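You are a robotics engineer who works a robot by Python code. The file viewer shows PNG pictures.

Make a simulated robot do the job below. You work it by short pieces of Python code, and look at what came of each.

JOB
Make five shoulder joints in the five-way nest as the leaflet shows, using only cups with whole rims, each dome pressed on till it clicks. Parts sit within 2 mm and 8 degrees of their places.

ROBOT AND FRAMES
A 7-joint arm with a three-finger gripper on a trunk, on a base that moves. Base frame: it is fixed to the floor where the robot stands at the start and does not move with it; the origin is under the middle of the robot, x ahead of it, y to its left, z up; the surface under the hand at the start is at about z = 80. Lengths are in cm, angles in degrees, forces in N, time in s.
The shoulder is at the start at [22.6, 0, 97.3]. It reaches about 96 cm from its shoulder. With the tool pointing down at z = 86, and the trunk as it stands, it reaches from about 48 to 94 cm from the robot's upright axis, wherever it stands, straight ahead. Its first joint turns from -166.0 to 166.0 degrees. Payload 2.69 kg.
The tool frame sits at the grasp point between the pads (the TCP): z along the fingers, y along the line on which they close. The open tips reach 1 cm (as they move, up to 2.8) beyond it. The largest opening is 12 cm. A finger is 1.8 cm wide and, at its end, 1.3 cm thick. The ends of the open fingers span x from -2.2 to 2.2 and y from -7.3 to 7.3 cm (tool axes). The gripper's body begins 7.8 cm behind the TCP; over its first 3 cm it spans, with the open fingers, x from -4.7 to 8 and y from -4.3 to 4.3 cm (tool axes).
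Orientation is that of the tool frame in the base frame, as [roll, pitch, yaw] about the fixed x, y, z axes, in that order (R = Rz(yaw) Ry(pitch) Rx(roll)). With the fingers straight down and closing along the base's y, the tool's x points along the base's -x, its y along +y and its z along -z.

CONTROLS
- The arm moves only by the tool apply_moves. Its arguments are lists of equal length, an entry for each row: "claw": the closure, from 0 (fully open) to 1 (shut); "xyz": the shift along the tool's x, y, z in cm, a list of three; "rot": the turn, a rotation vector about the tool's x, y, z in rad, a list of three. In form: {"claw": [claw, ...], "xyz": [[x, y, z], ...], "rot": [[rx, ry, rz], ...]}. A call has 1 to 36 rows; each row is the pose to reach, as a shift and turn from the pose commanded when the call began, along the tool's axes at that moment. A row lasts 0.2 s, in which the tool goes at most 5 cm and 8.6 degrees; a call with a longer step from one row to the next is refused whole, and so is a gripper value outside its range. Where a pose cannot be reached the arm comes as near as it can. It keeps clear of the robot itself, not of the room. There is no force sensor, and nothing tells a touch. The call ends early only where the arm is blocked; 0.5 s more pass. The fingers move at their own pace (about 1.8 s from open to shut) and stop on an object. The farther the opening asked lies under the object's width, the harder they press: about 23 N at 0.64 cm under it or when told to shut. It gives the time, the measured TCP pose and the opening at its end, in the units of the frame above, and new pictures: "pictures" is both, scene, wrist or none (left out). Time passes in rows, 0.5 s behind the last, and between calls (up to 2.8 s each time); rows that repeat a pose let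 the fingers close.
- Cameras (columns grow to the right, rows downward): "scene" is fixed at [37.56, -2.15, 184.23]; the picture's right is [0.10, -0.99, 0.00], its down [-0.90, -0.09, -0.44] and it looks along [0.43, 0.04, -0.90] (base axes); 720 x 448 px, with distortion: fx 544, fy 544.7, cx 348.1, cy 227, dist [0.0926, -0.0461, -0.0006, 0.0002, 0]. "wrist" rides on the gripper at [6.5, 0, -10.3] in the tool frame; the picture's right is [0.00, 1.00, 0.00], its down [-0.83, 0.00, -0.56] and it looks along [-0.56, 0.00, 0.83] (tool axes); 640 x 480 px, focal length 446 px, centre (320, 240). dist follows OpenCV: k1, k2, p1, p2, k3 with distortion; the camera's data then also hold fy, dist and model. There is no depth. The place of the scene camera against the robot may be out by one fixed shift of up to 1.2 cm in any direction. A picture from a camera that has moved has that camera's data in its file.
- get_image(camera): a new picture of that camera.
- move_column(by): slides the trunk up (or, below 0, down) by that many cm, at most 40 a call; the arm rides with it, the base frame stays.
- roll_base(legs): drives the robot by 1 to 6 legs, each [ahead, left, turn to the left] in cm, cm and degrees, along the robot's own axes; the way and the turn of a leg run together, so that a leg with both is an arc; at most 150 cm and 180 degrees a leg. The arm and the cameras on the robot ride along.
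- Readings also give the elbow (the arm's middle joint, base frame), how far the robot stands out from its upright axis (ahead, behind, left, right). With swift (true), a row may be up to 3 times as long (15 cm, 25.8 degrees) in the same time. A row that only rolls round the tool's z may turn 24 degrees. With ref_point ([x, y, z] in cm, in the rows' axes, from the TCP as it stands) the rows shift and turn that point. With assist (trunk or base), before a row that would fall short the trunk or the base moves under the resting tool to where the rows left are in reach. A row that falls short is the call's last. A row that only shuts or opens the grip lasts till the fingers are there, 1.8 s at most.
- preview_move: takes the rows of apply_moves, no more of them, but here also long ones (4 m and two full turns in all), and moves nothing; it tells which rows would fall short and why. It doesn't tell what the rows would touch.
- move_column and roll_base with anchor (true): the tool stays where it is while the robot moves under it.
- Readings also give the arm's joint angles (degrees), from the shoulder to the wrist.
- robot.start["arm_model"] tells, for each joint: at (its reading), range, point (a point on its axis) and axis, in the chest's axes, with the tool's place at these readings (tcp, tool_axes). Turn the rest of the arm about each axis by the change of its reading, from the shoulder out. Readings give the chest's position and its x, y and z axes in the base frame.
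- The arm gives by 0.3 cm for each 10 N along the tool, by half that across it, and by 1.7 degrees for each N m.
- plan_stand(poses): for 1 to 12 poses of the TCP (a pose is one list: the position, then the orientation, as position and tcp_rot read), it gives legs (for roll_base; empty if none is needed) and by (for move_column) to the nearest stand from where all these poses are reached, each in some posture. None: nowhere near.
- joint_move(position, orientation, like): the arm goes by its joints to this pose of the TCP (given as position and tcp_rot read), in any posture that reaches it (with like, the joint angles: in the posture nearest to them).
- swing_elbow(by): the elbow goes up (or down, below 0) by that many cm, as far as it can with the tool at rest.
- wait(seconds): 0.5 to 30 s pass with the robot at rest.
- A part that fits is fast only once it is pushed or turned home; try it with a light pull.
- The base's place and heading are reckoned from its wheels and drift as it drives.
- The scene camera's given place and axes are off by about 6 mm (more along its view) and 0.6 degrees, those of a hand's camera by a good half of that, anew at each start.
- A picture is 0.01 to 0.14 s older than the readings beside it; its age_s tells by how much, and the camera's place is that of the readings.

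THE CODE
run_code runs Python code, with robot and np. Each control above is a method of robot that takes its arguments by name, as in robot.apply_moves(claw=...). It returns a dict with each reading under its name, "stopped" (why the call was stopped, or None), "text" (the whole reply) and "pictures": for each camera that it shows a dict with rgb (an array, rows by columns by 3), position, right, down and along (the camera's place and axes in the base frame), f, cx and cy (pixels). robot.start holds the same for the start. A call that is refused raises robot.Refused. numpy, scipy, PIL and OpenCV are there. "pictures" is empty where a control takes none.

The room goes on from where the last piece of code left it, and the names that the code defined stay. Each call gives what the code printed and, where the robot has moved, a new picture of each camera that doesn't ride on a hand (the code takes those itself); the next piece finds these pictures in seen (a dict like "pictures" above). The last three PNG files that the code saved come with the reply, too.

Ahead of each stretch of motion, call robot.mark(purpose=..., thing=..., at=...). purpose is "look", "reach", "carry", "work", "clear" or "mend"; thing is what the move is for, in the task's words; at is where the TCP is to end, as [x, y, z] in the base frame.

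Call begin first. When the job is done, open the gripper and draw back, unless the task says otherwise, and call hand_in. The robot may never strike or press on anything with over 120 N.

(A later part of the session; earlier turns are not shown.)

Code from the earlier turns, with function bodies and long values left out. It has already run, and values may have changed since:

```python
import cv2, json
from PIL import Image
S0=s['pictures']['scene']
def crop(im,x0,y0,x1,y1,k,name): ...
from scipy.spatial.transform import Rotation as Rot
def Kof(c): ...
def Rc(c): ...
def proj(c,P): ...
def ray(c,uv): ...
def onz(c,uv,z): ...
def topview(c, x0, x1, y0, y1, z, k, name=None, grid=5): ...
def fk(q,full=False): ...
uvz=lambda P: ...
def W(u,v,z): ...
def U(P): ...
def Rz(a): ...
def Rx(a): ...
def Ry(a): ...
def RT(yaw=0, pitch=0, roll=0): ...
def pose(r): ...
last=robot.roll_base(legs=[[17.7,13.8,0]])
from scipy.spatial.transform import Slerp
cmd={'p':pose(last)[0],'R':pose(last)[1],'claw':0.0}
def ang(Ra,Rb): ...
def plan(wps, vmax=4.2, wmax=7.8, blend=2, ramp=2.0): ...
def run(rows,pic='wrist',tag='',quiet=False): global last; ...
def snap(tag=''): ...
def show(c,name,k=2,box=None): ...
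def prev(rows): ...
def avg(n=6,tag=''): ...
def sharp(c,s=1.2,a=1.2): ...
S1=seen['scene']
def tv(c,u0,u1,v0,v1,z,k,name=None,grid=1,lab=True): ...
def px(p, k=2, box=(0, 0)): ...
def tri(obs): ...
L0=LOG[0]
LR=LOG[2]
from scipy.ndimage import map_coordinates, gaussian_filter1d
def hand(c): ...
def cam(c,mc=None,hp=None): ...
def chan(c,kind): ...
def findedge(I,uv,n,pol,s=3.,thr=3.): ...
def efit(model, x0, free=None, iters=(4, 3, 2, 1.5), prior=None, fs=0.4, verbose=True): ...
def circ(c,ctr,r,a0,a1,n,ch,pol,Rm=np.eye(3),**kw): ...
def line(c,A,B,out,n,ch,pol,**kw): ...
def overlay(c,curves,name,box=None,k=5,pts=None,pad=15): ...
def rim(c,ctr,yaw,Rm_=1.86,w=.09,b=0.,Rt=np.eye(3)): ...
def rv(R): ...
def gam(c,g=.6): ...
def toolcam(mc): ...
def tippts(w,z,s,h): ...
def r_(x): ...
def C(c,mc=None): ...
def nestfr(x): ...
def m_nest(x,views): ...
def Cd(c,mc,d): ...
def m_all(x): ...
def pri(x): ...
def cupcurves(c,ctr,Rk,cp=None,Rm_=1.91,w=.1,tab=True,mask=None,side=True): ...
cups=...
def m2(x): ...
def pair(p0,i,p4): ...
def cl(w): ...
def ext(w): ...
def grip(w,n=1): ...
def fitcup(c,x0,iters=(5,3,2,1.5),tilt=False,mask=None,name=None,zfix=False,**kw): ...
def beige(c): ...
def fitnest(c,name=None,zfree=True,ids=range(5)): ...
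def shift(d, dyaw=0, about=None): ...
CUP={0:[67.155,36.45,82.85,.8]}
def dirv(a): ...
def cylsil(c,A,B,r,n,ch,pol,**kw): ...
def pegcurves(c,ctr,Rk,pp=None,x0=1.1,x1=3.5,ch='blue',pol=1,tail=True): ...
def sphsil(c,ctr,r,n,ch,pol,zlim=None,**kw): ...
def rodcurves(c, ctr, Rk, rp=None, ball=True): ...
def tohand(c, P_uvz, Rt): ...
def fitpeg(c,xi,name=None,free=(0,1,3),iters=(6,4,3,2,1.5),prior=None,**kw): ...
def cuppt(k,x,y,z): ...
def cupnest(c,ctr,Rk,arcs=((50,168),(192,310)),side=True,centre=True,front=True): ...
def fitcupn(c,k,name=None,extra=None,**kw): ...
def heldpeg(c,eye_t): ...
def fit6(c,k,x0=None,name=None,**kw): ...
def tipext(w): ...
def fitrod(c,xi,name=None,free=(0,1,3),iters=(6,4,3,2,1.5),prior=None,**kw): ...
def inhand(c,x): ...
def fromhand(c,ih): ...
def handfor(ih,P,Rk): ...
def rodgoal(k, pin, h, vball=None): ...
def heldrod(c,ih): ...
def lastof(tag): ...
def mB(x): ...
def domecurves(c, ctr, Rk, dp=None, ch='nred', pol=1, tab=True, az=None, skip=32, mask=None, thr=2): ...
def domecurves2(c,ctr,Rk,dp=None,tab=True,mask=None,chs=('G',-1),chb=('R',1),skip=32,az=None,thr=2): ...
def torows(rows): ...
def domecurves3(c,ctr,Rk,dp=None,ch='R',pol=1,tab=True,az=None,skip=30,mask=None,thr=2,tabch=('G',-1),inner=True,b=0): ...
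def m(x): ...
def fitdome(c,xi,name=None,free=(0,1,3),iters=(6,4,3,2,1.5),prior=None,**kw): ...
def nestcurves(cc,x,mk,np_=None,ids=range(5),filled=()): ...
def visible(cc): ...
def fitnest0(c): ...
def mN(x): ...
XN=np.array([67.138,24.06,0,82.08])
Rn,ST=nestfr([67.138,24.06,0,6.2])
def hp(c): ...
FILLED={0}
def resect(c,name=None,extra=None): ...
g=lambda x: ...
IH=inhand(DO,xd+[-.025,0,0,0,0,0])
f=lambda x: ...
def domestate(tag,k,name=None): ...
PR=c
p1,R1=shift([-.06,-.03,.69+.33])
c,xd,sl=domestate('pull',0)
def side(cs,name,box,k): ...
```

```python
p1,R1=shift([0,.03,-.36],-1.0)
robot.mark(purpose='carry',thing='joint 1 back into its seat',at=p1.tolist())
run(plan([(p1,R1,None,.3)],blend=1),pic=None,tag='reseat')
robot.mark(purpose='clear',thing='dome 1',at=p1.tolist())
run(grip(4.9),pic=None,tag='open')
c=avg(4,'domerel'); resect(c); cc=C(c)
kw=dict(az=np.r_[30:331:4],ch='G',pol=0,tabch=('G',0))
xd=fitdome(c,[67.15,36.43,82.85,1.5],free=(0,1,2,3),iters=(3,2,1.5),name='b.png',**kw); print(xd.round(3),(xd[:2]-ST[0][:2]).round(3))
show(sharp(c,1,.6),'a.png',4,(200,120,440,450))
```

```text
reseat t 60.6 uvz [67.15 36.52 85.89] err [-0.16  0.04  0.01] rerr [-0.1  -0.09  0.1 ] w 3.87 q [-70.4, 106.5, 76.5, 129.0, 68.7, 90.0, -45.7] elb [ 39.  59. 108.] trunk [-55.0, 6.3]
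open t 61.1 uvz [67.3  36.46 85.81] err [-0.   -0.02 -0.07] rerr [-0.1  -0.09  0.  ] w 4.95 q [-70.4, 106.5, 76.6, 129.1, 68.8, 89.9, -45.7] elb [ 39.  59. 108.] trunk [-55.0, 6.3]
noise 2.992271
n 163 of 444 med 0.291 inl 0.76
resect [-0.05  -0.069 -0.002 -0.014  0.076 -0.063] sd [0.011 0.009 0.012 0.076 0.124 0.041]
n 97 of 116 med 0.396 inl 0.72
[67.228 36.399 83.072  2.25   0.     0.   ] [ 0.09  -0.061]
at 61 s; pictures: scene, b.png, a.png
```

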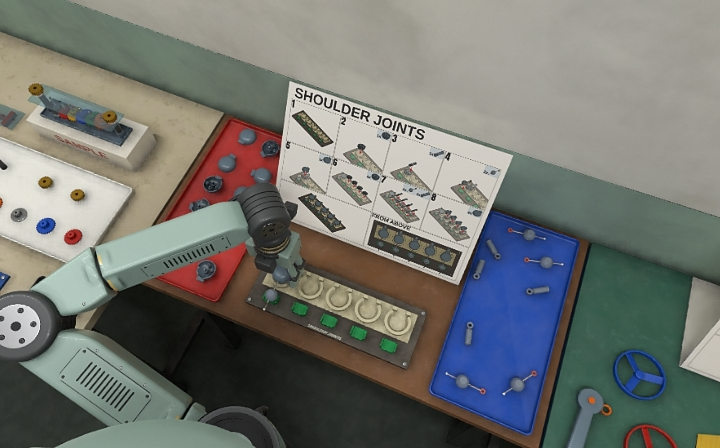

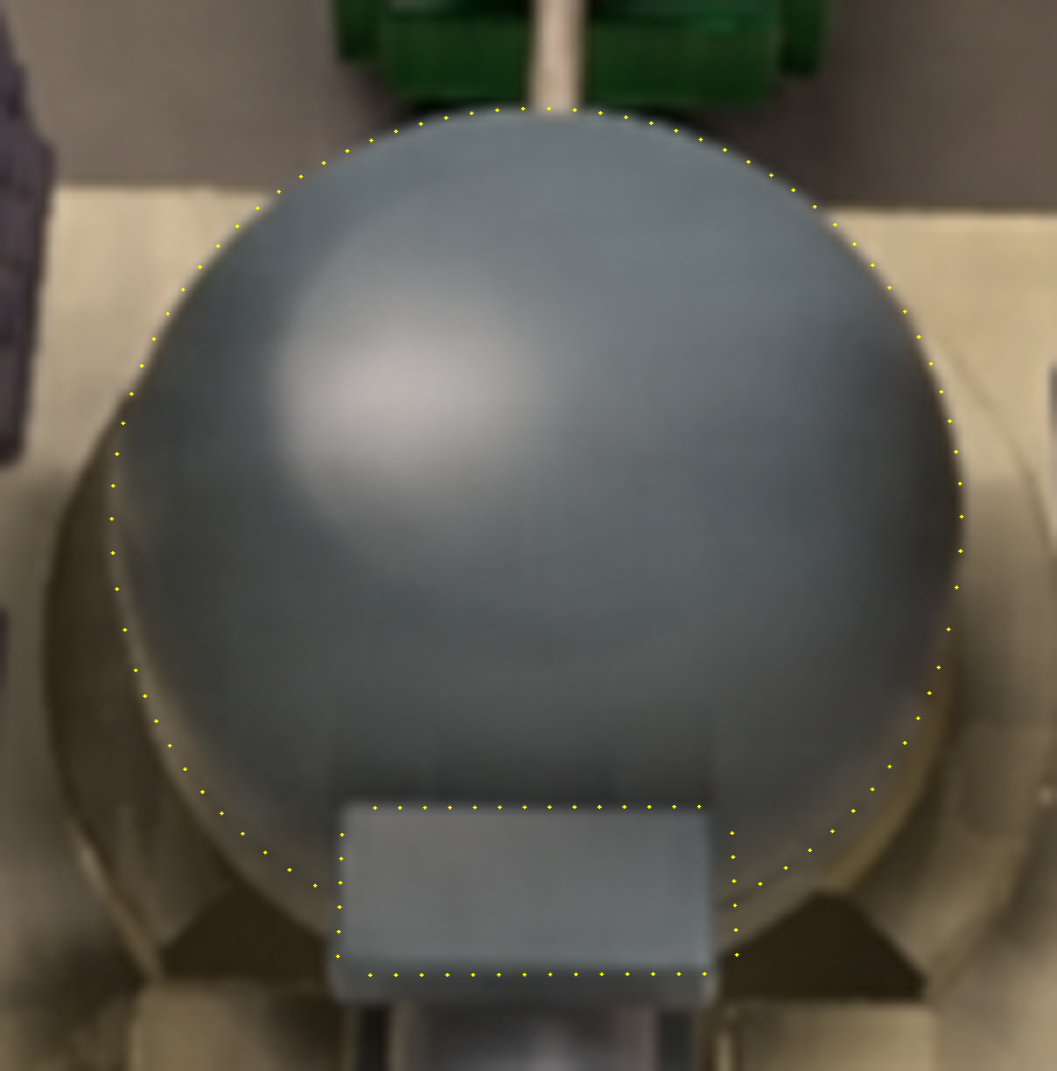

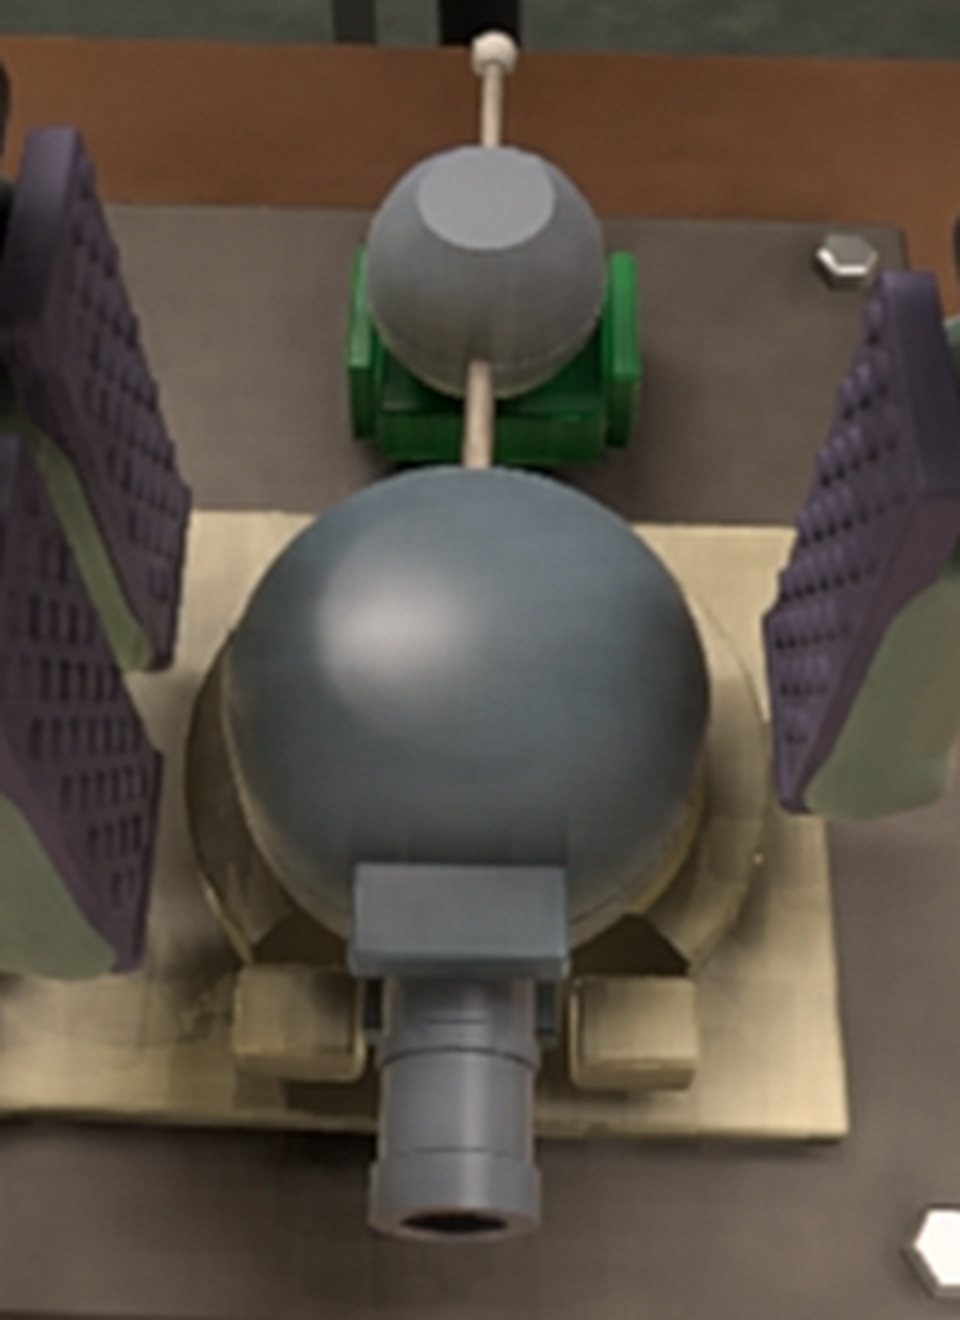

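```python
def uzline(c,uv):
    d=U(ray(c,uv)[0]); p=U(c['position']); return p[[0,2]],d[[0,2]]
def cross2(a,b):
    t=np.linalg.solve(np.c_[a[1],-b[1]],b[0]-a[0]); return a[0]+a[1]*t[0]
im=S0['rgb'].astype(float)
for col in (560,620,700):
    g=gaussian_filter1d(im[120:240,col-1:col+2,0].mean(1),1,order=1); r=120+g.argmin(); print(col,r,cross2(uzline(S0,(col,r)),uzline(C(LR),px((1060,133)))).round(2))
for col in (150,220):
    g=gaussian_filter1d(im[20:90,col-1:col+2,0].mean(1),1,order=1); r=20+g.argmin(); print(col,r,cross2(uzline(S0,(col,r)),uzline(C(LR),px((1060,133)))).round(2))
print('table back edge',U(onz(C(L0),px((1105,183)),80)).round(1))
# leaflet right edge
for p_ in [(985,92),(950,500),(914,909)]:
    d=U(ray(C(LR),px(p_))[0]); p=U(C(LR)['position']); n=np.array([-.866,0,.5]); t=((np.array([79.9,0,80.05])-p)@n)/(d@n); print((p+d*t).round(2))
crop(S1['rgb'],350,130,490,280,8,'a.png')
s=robot.get_image(camera='scene')['pictures']['scene']; crop(s['rgb'],200,170,340,320,8,'b.png')
```

```text
560 166 [100.14 100.  ]
620 185 [100.18  99.98]
700 210 [100.29  99.94]
150 29 [ 99.92 100.1 ]
220 53 [100.04 100.04]
table back edge [ 99.3 -18.2  80. ]
[ 93.71   2.84 103.97]
[87.54  2.82 93.28]
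[79.7   2.82 79.71]
at 61 s; pictures: a.png, b.png
```

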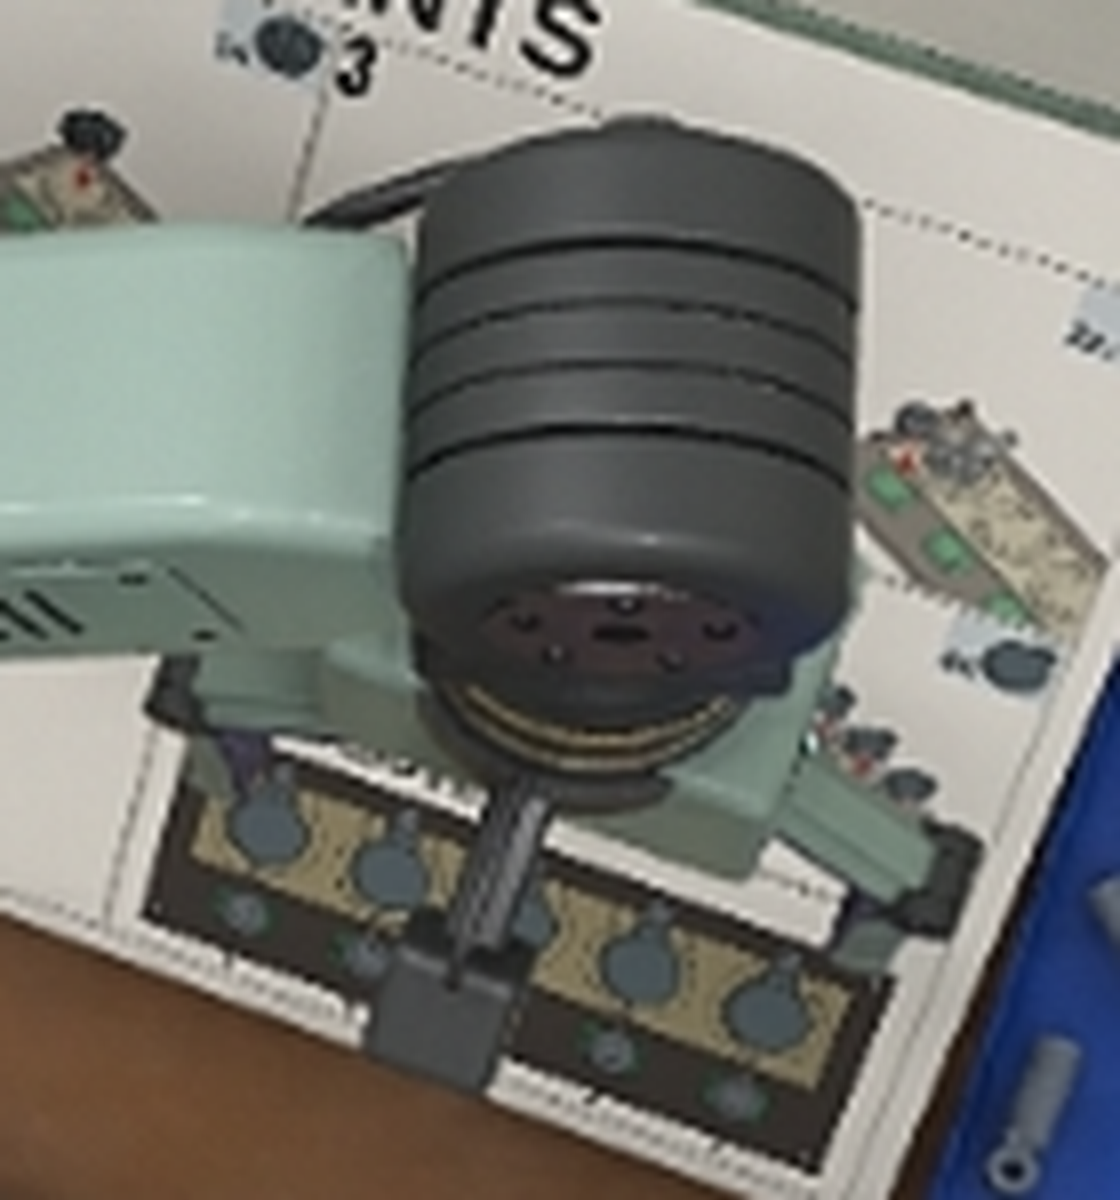

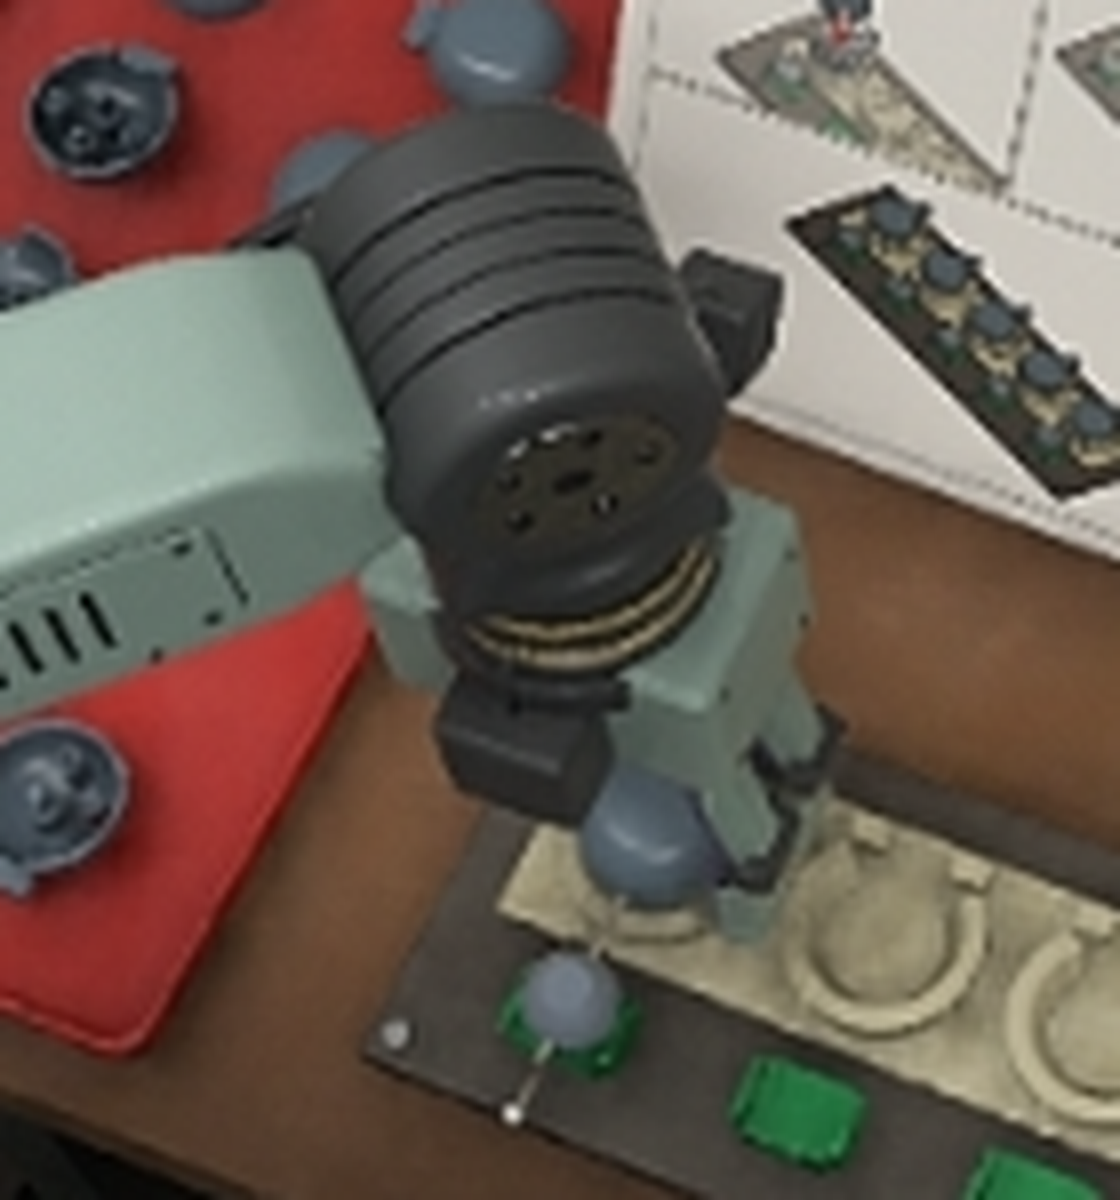

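```python
def handpts(w):
    P=[]
    def box(xs,ys,zs): P.extend([[x,y,z] for x in xs for y in ys for z in zs])
    h=w/2; box([-2.2,2.2],[h,h+1.3],[3,0]); box([-.9,.9],[-h,-h-1.3],[3,0]); box([-2.3,2.3],[h+2.1],[-1.5]); box([-1,1],[-h-2.1],[-1.5])
    box([-2.7,0,2.7],[-4.3,4.3],[-6.5,-7.8,-10,-12,-14]); box([-4.7],[-1.7,1.7],[-7.8,-11,-14.5]); box([5,9],[-1.6,1.6],[-9,-14])
    for z in (-15,-17,-19.5): P.extend([[3.7*np.cos(a),3.7*np.sin(a),z] for a in np.arange(0,6.28,.5)])
    return np.array(P)
def dleaf(Q):
    n=np.array([-.866,0,.5]); a=(Q-[79.8,0,80])@n; b=np.maximum(2.8-Q[:,1],Q[:,1]-45.3); t=Q[:,2]-105.8
    m=np.maximum(np.c_[a,b,t],0); d=np.linalg.norm(m,axis=1); return np.where(d>0,d,np.max(np.c_[a,b,t],1))
SH=U(np.array([39.84,13.8,97.3]))
def clearance(rows):
    best={'leaf':(99,0),'wall':(99,0),'wrist-leaf':(99,0),'arm-leaf':(99,0),'low':(999,0),'reach':(0,0)}
    for i,(p,R,c_) in enumerate(rows):
        Q=U(p+handpts(12*(1-c_))@R.T); wr=U(p+R@[0,0,-23.5]); d=wr-SH; L=np.linalg.norm(d); e=d/L; h=np.sqrt(max(36.2**2-L*L/4,0))
        lf=np.cross([0,0,1],e); lf/=np.linalg.norm(lf); up=np.cross(e,lf); s=np.clip((108-(SH[2]+d[2]/2))/max(h,1e-3),0,1); el=SH+d/2+h*(lf*np.sqrt(1-s*s)+up*s)
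        fa=el+(wr-el)*np.linspace(0,1,15)[:,None]; ax=np.cross(wr-el,U(R[:,2])); ax/=np.linalg.norm(ax); e1=np.cross(ax,[0,0,1]); e1/=np.linalg.norm(e1); e2=np.cross(ax,e1)
        Wp=np.array([wr+ax*t+4.0*(np.cos(a)*e1+np.sin(a)*e2) for t in (-5.2,0,5.2) for a in np.arange(0,6.28,.4)])
        for k,v in (('leaf',dleaf(Q).min()),('wall',99.8-max(Q[:,0].max(),Wp[:,0].max())),('wrist-leaf',dleaf(Wp).min()),('arm-leaf',dleaf(fa).min()-4.8),('low',Q[:,2].min())):
            if v<best[k][0]: best[k]=(round(float(v),1),i)
        if L>best['reach'][0]: best['reach']=(round(float(L),1),i)
    return best
def travel(goal,R,w=None,lift=3.0,high=1.8,final=1.4,zmin=None,via=None,dry=False):
    p=cmd['p']; c0=cmd['claw']; c1=c0 if w is None else cl(w); sl=Slerp([0,1],Rot.from_matrix([cmd['R'],R]))
    if via is not None: sl=Slerp([0,.5,1],Rot.from_matrix([cmd['R'],via,R]))
    zt=max(p[2]+lift+1.0,goal[2]+final+high*.5,zmin or 0); D=np.linalg.norm((goal-p)[:2]); f0=min(3.5/D,.25); f1=1-min(2.0/D,.15)
    def at(f,z): q=p+(goal-p)*f; q[2]=z; return q
    wps=[(p+[0,0,lift],None,None,1.8),(at(f0,zt),sl(f0*.8).as_matrix(),c0+(c1-c0)*.15)]
    if via is not None: wps.append((at(.5,zt),via,(c0+c1)/2))
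    wps+=[(at(f1,zt),sl(1-(1-f1)*.4).as_matrix(),c1),(goal+[0,0,final],R,c1,2.4),(goal,R,c1,1.2)]
    rows=plan(wps); cle=clearance(rows); txt=prev(rows) if len(rows)<=36 else 'long'; print(len(rows),txt,cle)
    assert 'every row' in txt or txt=='long'; assert min(cle[k][0] for k in ('leaf','wall','wrist-leaf','arm-leaf'))>.7
    return rows
cups['c6']=[80.612,59.823,81.83,-3]; cups['c4']=[74.735,51.624,81.83,-109.2]; cups['c1']=[60.7,61.537,81.83,188]; cups['c7']=[93.9,52.6,81.83,152]
rows=travel(W(80.612,59.823,87.0),RT(177),4.8,lift=2.8)
robot.mark(purpose='reach',thing='cup 2 (whole rim)',at=W(80.612,59.823,84.2).tolist())
run(rows,pic=None,tag='hover'); c=avg(3,'c6hover'); show(c,'a.png'); xc=fitcup(c,cups['c6'],iters=(7,5,3,2,1.5),name='b.png'); print(xc.round(3),U(hp(c)[0]).round(3))
```

```text
12 every row is in reach {'leaf': (5.5, 6), 'wall': (10.1, 10), 'wrist-leaf': (14.2, 11), 'arm-leaf': (16.3, 11), 'low': (83.3, 0), 'reach': (59.8, 10)}
hover t 64.1 uvz [80.57 59.82 87.06] err [-0.04 -0.    0.06] rerr [-0.2   0.01  0.1 ] w 4.86 q [-61.0, 102.2, 84.7, 79.8, 78.6, 97.3, -0.3] elb [ 45.  58. 105.] trunk [-55.0, 6.3]
noise 4.9140983
n 197 of 202 med 0.175 inl 0.93
[80.543 59.837 81.817 -3.841  0.     0.   ] [80.591 59.753 87.026]
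at 64 s; pictures: scene, a.png, b.png
```

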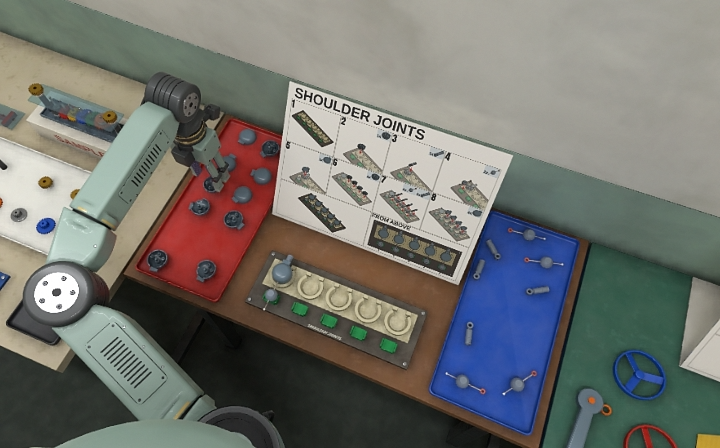

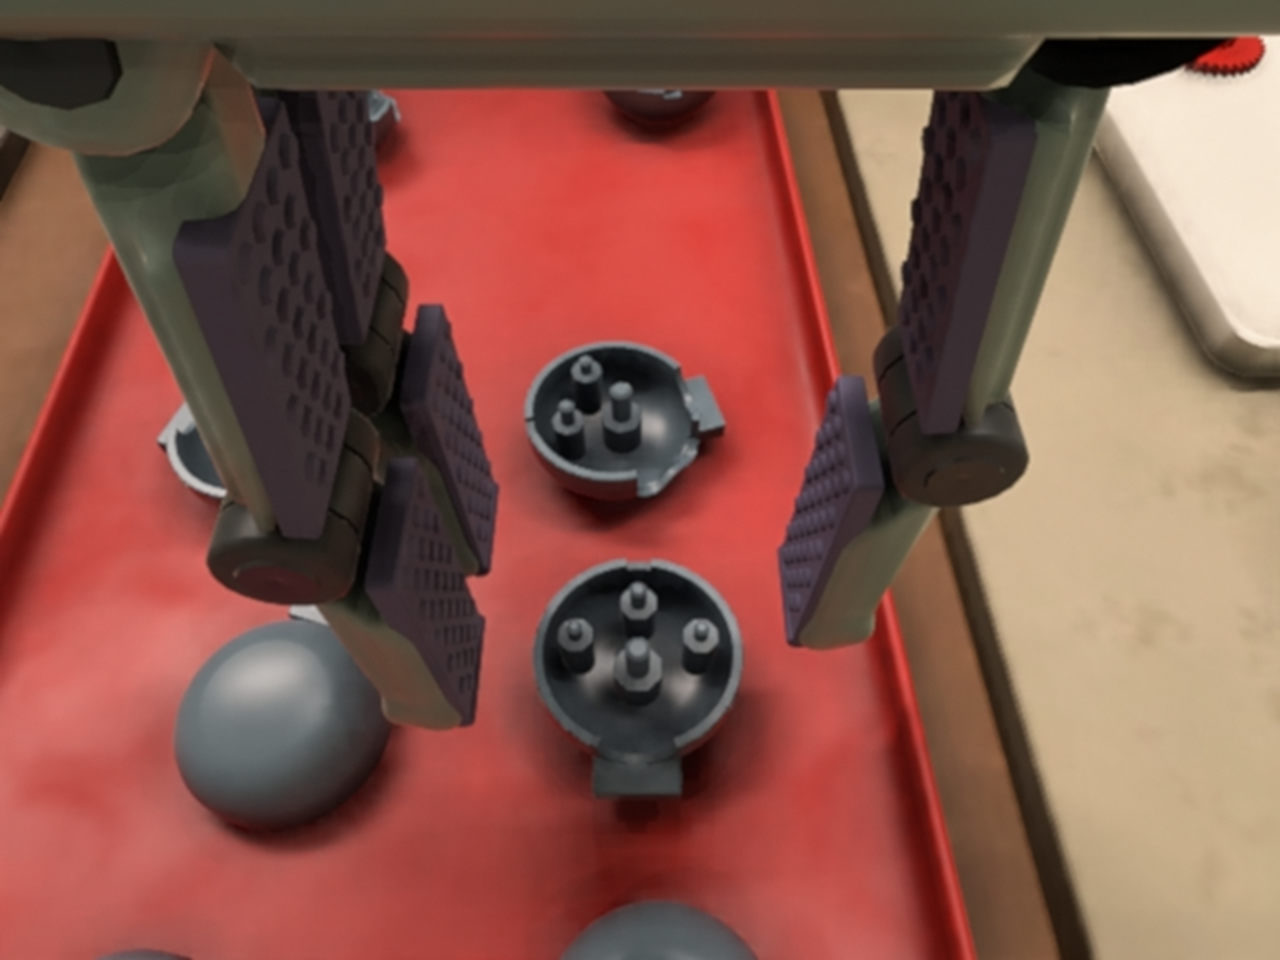

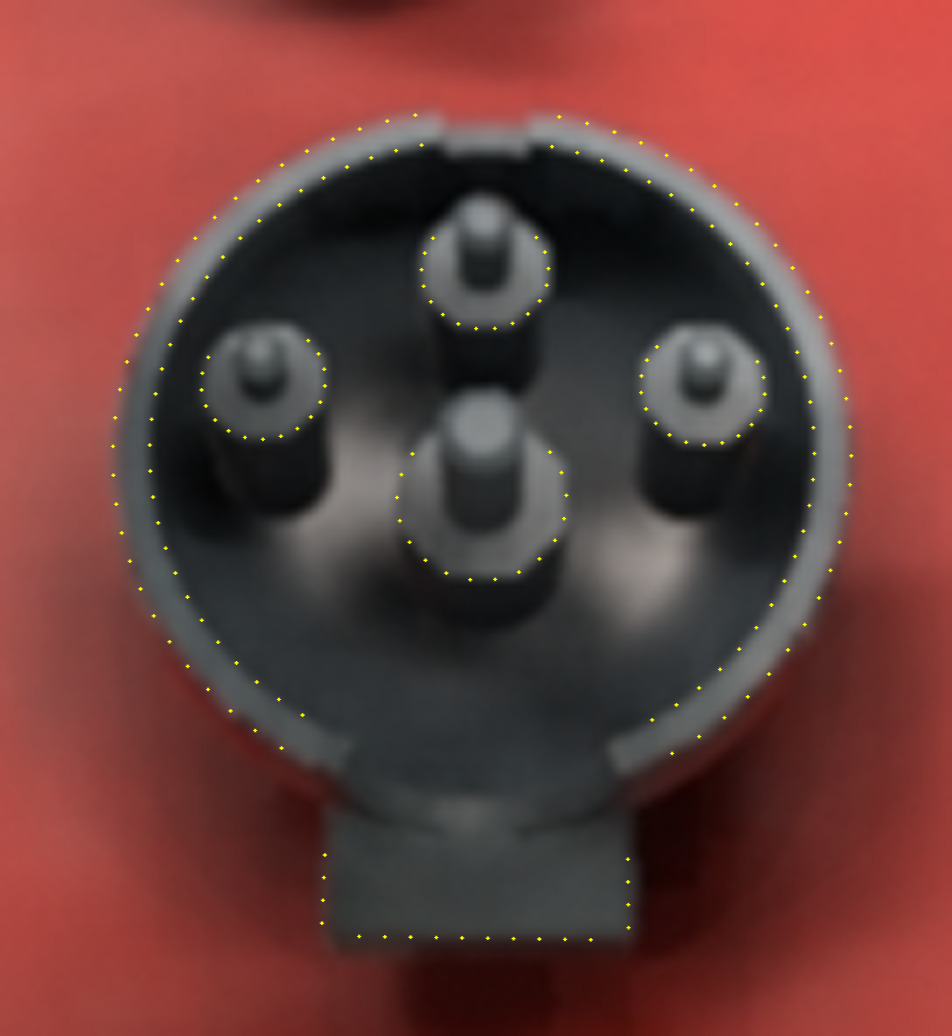

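```python
def pickcup(c,xc,Rt,name,dz=2.36,w=None):
    global IH
    ax=U(Rt[:,2]); g=xc[:3]-ax*dz
    p1,R1=tohand(c,g,Rt)
    robot.mark(purpose='reach',thing=name,at=p1.tolist())
    rows=plan([(p1-R1[:,2]*1.6,R1,None if w is None else cl(w),1.5),(p1,R1,None,.9)])
    run(rows+[(p1,R1,cl(3.25))],pic=None,tag='grasp')
    c=avg(3,'cupheld'); x=fitcup(c,xc[:4]); IH=inhand(c,x); print('held',x.round(3),'in hand',IH[0].round(3),'w',last['width'])
    assert 3.7<last['width']<4.15
    return c
def cuphover(k,name,**kw):
    hov,Rt=handfor(IH,ST[k]+[0,0,82.85+1.9],np.eye(3))
    rows=travel(hov,Rt,zmin=89.6,**kw)
    robot.mark(purpose='carry',thing=name,at=(hov-[0,0,1.85]).tolist())
    run(rows,pic=None,tag='hover')
def cupcheck(k,name='a.png'):
    c=avg(3,'cupover'); resect(c); x=fromhand(c,IH); x2=fitcup(c,x[:4],iters=(2,1.5),zfix=True); print('cup by hand',x.round(3),'seen',x2.round(3),'to go',(ST[k]+[0,0,82.85]-x[:3]).round(3))
    if name: show(c,name)
    return c,x
pickcup(c,xc,RT(xc[3]+180),'cup 2 (whole rim)')
cuphover(1,'cup 2 into the second place of the nest'); c,x=cupcheck(1)
```

```text
grasp t 66.5 uvz [80.58 59.87 84.14] err [ 0.01 -0.03 -0.01] rerr [-0.21  0.05 -0.16] w 3.92 q [-61.5, 100.3, 86.4, 81.3, 80.4, 95.1, 0.5] elb [ 45.  59. 104.] trunk [-55.0, 6.3]
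noise 3.4685767
n 183 of 202 med 0.225 inl 0.89
held [80.561 59.887 81.782 -3.227  0.     0.   ] in hand [-0.006 -0.028  2.382] w 3.92
14 every row is in reach {'leaf': (5.2, 5), 'wall': (10.2, 1), 'wrist-leaf': (13.3, 0), 'arm-leaf': (15.1, 0), 'low': (81.6, 0), 'reach': (59.4, 1)}
hover t 69.8 uvz [66.99 30.2  87.  ] err [-0.16 -0.03 -0.13] rerr [-0.11 -0.04 -0.01] w 3.92 q [-63.4, 109.7, 74.2, 131.5, 65.0, 88.2, -52.6] elb [ 43.  57. 110.] trunk [-55.0, 6.3]
noise 3.398546
n 238 of 604 med 0.331 inl 0.76
resect [-0.143  0.006  0.004 -0.097  0.004 -0.059] sd [0.009 0.017 0.006 0.091 0.082 0.04 ]
n 184 of 202 med 0.334 inl 0.78
cup by hand [66.928 30.216 84.711  0.02  -0.022 -0.159] seen [66.923 30.217 84.711 -0.093  0.     0.   ] to go [ 0.21   0.044 -1.861]
at 70 s; pictures: scene, a.png
```

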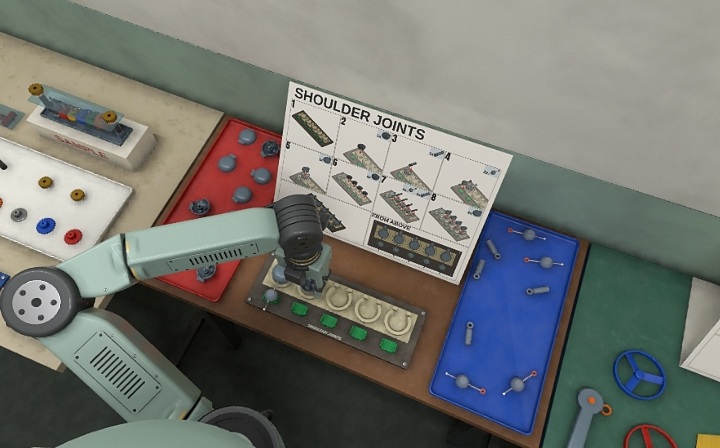

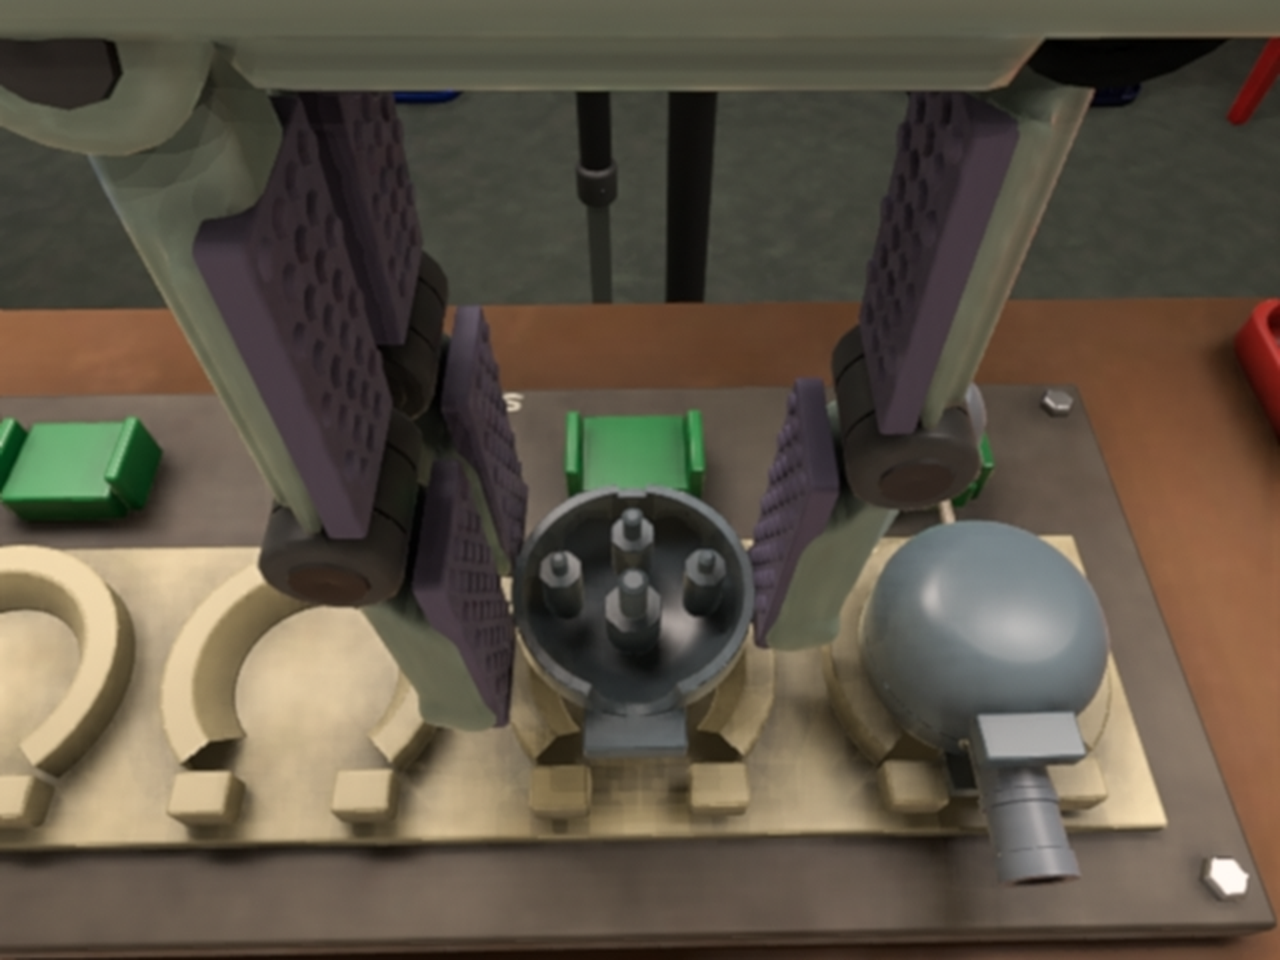

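```python
cc=C(c); cs=nestcurves(cc,XN,beige(c),None,visible(cc),FILLED)
for cv,(m_,n_,ok) in zip(cs,efit.M if False else [None]*0): pass
for j,cv in enumerate(cs):
    uv=proj(cc,cv['P']); t=proj(cc,cv['P']+.01*cv['T'])-uv; n=np.c_[-t[:,1],t[:,0]]; n/=np.linalg.norm(n,axis=1,keepdims=True); o=proj(cc,cv['P']+.01*cv['out'])-uv; n*=np.sign((n*o).sum(1))[:,None]
    m_,ok,st_=findedge(chan(cc,cv['ch']),uv,n,cv['pol'],1.5,cv['thr'])
    if 'mask' in cv: ok&=cv['mask'](uv)
    if ok.sum()>2: r=((m_-uv)*n).sum(1)[ok]; print(j,len(uv),(U(cv['P']).mean(0)-[67.138,24.06,82.08]).round(1),ok.sum(),np.median(r).round(2),r.std().round(2))
show(sharp(c,1,.8),'a.png',8,(410,250,580,450))
xd=fitdome(c,[67.14,36.42,82.85,1.5],free=(0,1,2,3),iters=(3,2,1.5),name='b.png',az=np.r_[30:331:4],ch='blue',pol=-1,tabch=('G',0)); print(xd.round(3))
```

```text
0 60 [-0.8 12.4 -0. ] 9 -0.9 0.65
5 16 [-3.  12.4 -0.8] 5 -0.06 0.48
6 4 [ 3.   9.8 -0.8] 4 -0.34 0.04
7 4 [ 3.  15.  -0.8] 4 -0.01 0.14
8 60 [-0.8  6.2 -0. ] 10 -0.32 0.42
9 60 [-0.6  6.2 -0. ] 17 1.14 0.61
11 4 [ 2.7  7.6 -0. ] 4 -0.29 0.13
13 4 [ 2.7  4.8 -0. ] 4 0.16 0.11
14 16 [-3.   6.2 -0.8] 3 -0.02 0.66
15 4 [ 3.   3.6 -0.8] 4 -0.61 0.4
16 4 [ 3.   8.8 -0.8] 4 0.27 0.19
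17 60 [-0.8 -0.  -0. ] 22 -0.78 0.41
18 60 [-0.6 -0.  -0. ] 25 0.41 0.32
19 4 [ 2.   1.3 -0. ] 4 -0.53 0.12
22 4 [ 2.7 -1.4 -0. ] 3 -1.62 0.03
23 16 [-3.   0.  -0.8] 3 -0.13 0.04
24 4 [ 3.  -2.6 -0.8] 4 -0.85 0.46
25 4 [ 3.   2.6 -0.8] 4 0.27 0.38
26 60 [-0.8 -6.2 -0. ] 32 -0.06 0.43
27 60 [-0.6 -6.2 -0. ] 31 0.15 0.28
32 16 [-3.  -6.2 -0.8] 9 -0.04 0.47
34 4 [ 3.  -3.6 -0.8] 4 0.11 0.29
35 24 [ 0.  15.6 -0.8] 20 0.05 0.47
n 97 of 116 med 0.421 inl 0.71
[67.173 36.402 82.962  1.87   0.     0.   ]
at 70 s; pictures: a.png, b.png
```

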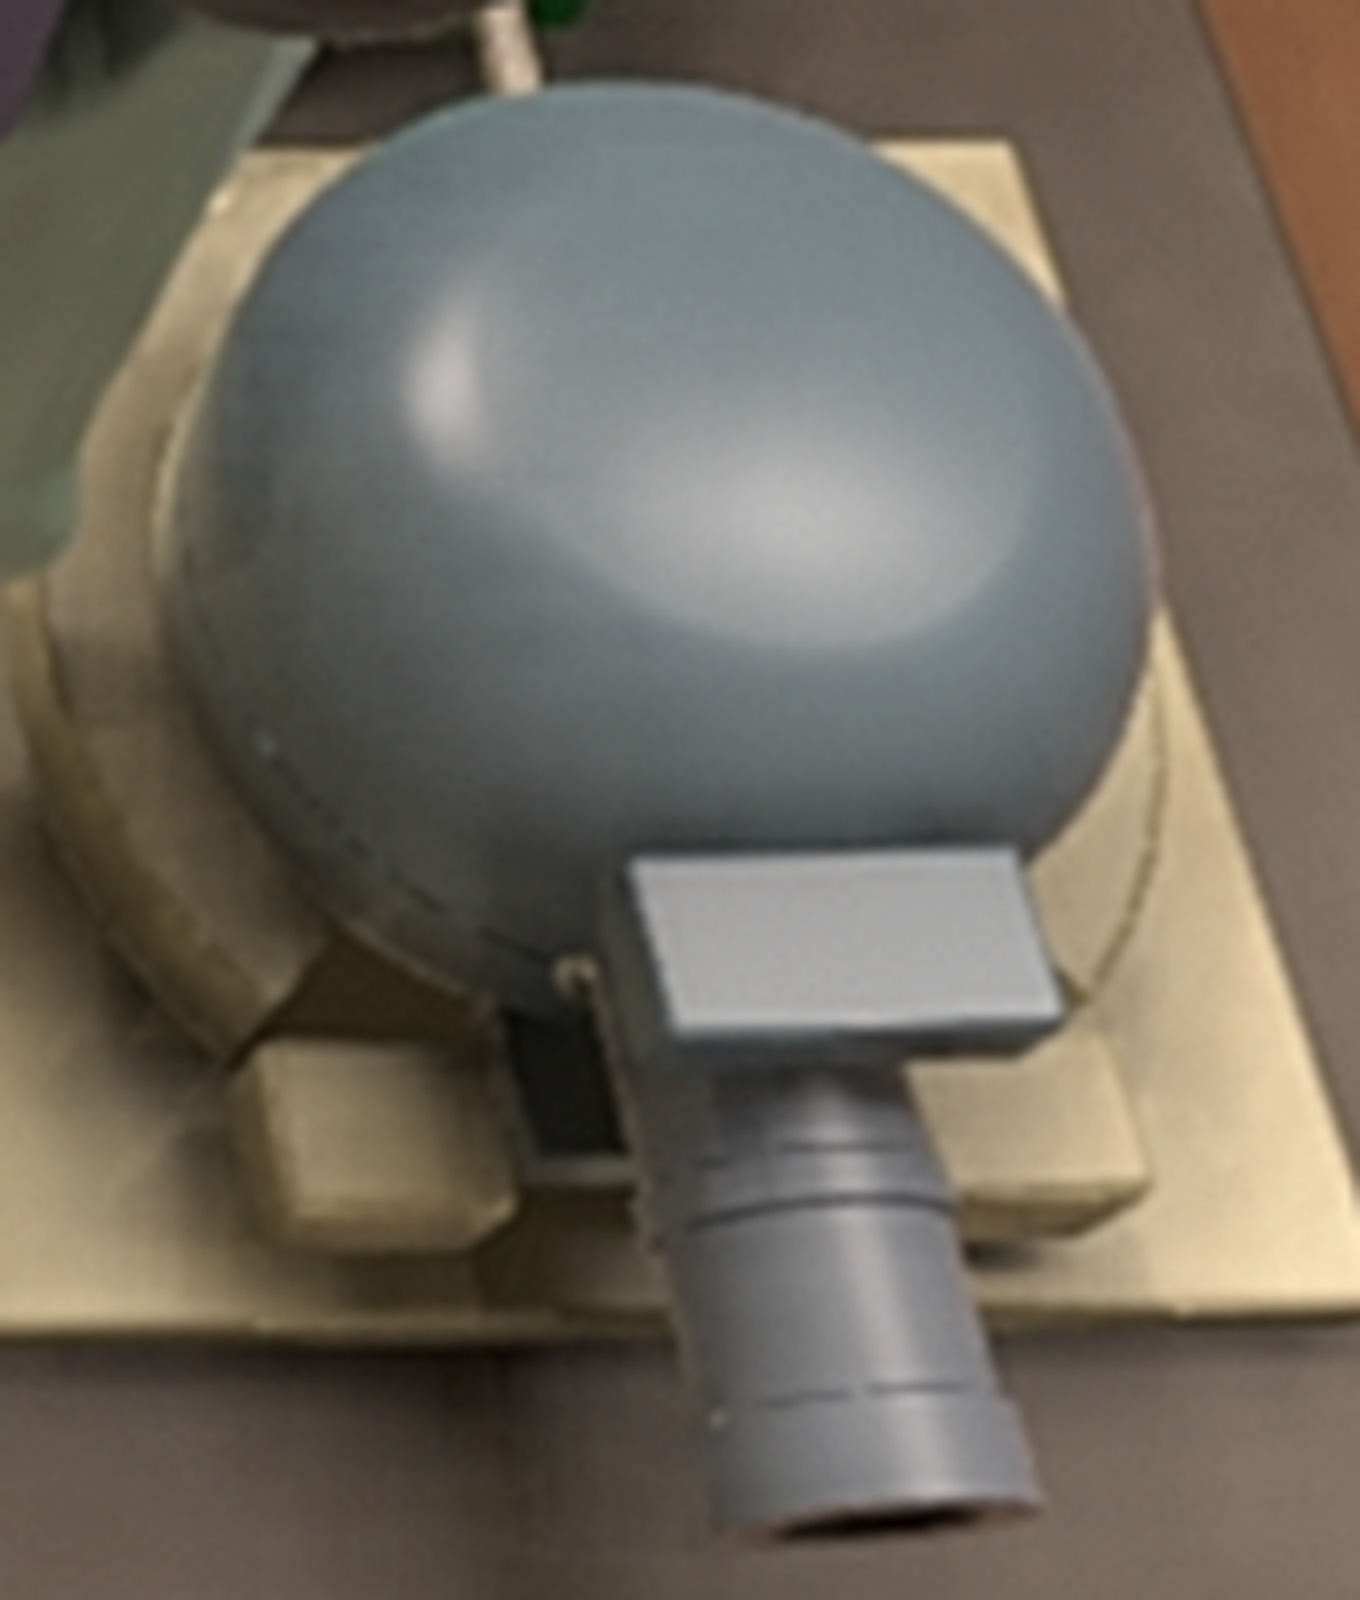

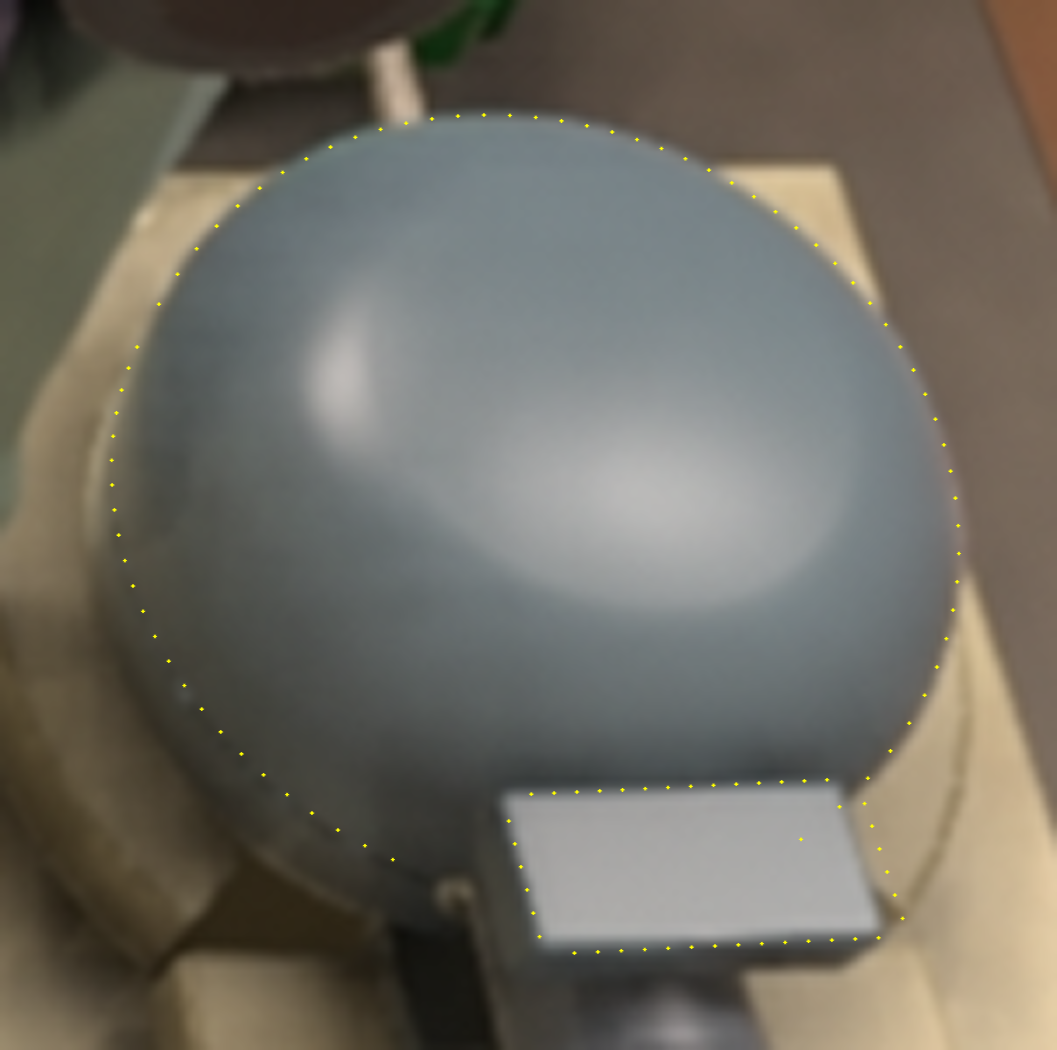

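```python
def seatcup(k,x,name,wopen=4.75,above=.04):
    d=ST[k]+[0,0,82.85+above]-x[:3]; p1,R1=shift(d,-x[3],x[:3])
    robot.mark(purpose='carry',thing=name,at=p1.tolist())
    run(plan([(p1+[0,0,1.0],R1,None,.9),(p1,R1,None,.6)],blend=1),pic=None,tag='seat')
    c=avg(2,'cupseat'); FILLED.add(k); resect(c); x=fromhand(c,IH); e=ST[k]+[0,0,82.85]-x[:3]; print('seated?',x.round(3),e.round(3))
    assert np.hypot(*e[:2])<.2 and abs(e[2])<.22
    robot.mark(purpose='clear',thing=name,at=p1.tolist())
    run(grip(wopen),pic=None,tag='open',quiet=True)
    c=avg(3,'cuprel%d'%k); resect(c); CUP[k]=[*ST[k][:2],82.85,0]
    x6=fit6(c,k,arcs=((28,168),(192,332)),centre=True); cc=C(c)
    x4=efit(lambda y: cupnest(cc,y[:3],Rz(y[3]),arcs=((28,168),(192,332))),[x6[0],x6[1],82.84,x6[3]],free=[0,1,3],iters=(2,1.5),verbose=False)
    CUP[k]=list(x4); print('cup',k,x6.round(2),'off',(x4[:2]-ST[k][:2]).round(3)); return c
c=seatcup(1,x,'cup 2 into the second place of the nest'); show(c,'b.png',3,(170,180,580,450))
rows=travel(W(74.735,51.624,87.0),RT(70.8),4.8,lift=2.6)
robot.mark(purpose='reach',thing='cup 3 (whole rim)',at=W(74.735,51.624,84.2).tolist())
run(rows,pic=None,tag='hover'); c=avg(3,'c4hover'); show(c,'a.png'); xc=fitcup(c,cups['c4'],iters=(7,5,3,2,1.5)); print(xc.round(3),U(hp(c)[0]).round(3))
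```

```text
seat t 70.9 uvz [67.32 30.25 85.38] err [-0.04 -0.02  0.07] rerr [-0.11 -0.04  0.01] w 3.92 q [-62.7, 108.9, 76.8, 132.1, 67.4, 86.8, -53.0] elb [ 43.  58. 110.] trunk [-55.0, 6.3]
noise 2.2653944
n 202 of 544 med 0.298 inl 0.84
resect [-0.106 -0.037  0.088 -0.055  0.016  0.027] sd [0.006 0.012 0.005 0.071 0.074 0.034]
seated? [67.226 30.184 83.052 -0.005 -0.075 -0.203] [-0.088  0.076 -0.202]
noise 3.599455
n 191 of 544 med 0.269 inl 0.82
resect [-0.086 -0.033  0.011 -0.268  0.043  0.061] sd [0.006 0.012 0.005 0.078 0.09  0.033]
n 120 of 124 med 0.161 inl 0.97
cup 1 [67.19 30.27 82.94 -1.55 -2.93 -5.23] off [0.005 0.   ]
19 every row is in reach {'leaf': (5.6, 18), 'wall': (20.1, 18), 'wrist-leaf': (16.9, 18), 'arm-leaf': (16.4, 18), 'low': (82.8, 0), 'reach': (50.5, 17)}
hover t 75.8 uvz [74.71 51.59 86.91] err [-0.02 -0.04 -0.09] rerr [-0.13 -0.06  0.  ] w 4.74 q [-69.4, 102.7, 80.6, 102.7, 75.4, 96.1, 91.0] elb [ 40.  60. 106.] trunk [-55.0, 6.3]
noise 0.95598865
n 189 of 202 med 0.143 inl 0.95
[  74.707   51.625   81.844 -109.399    0.       0.   ] [74.732 51.563 86.968]
at 76 s; pictures: scene, b.png, a.png
```

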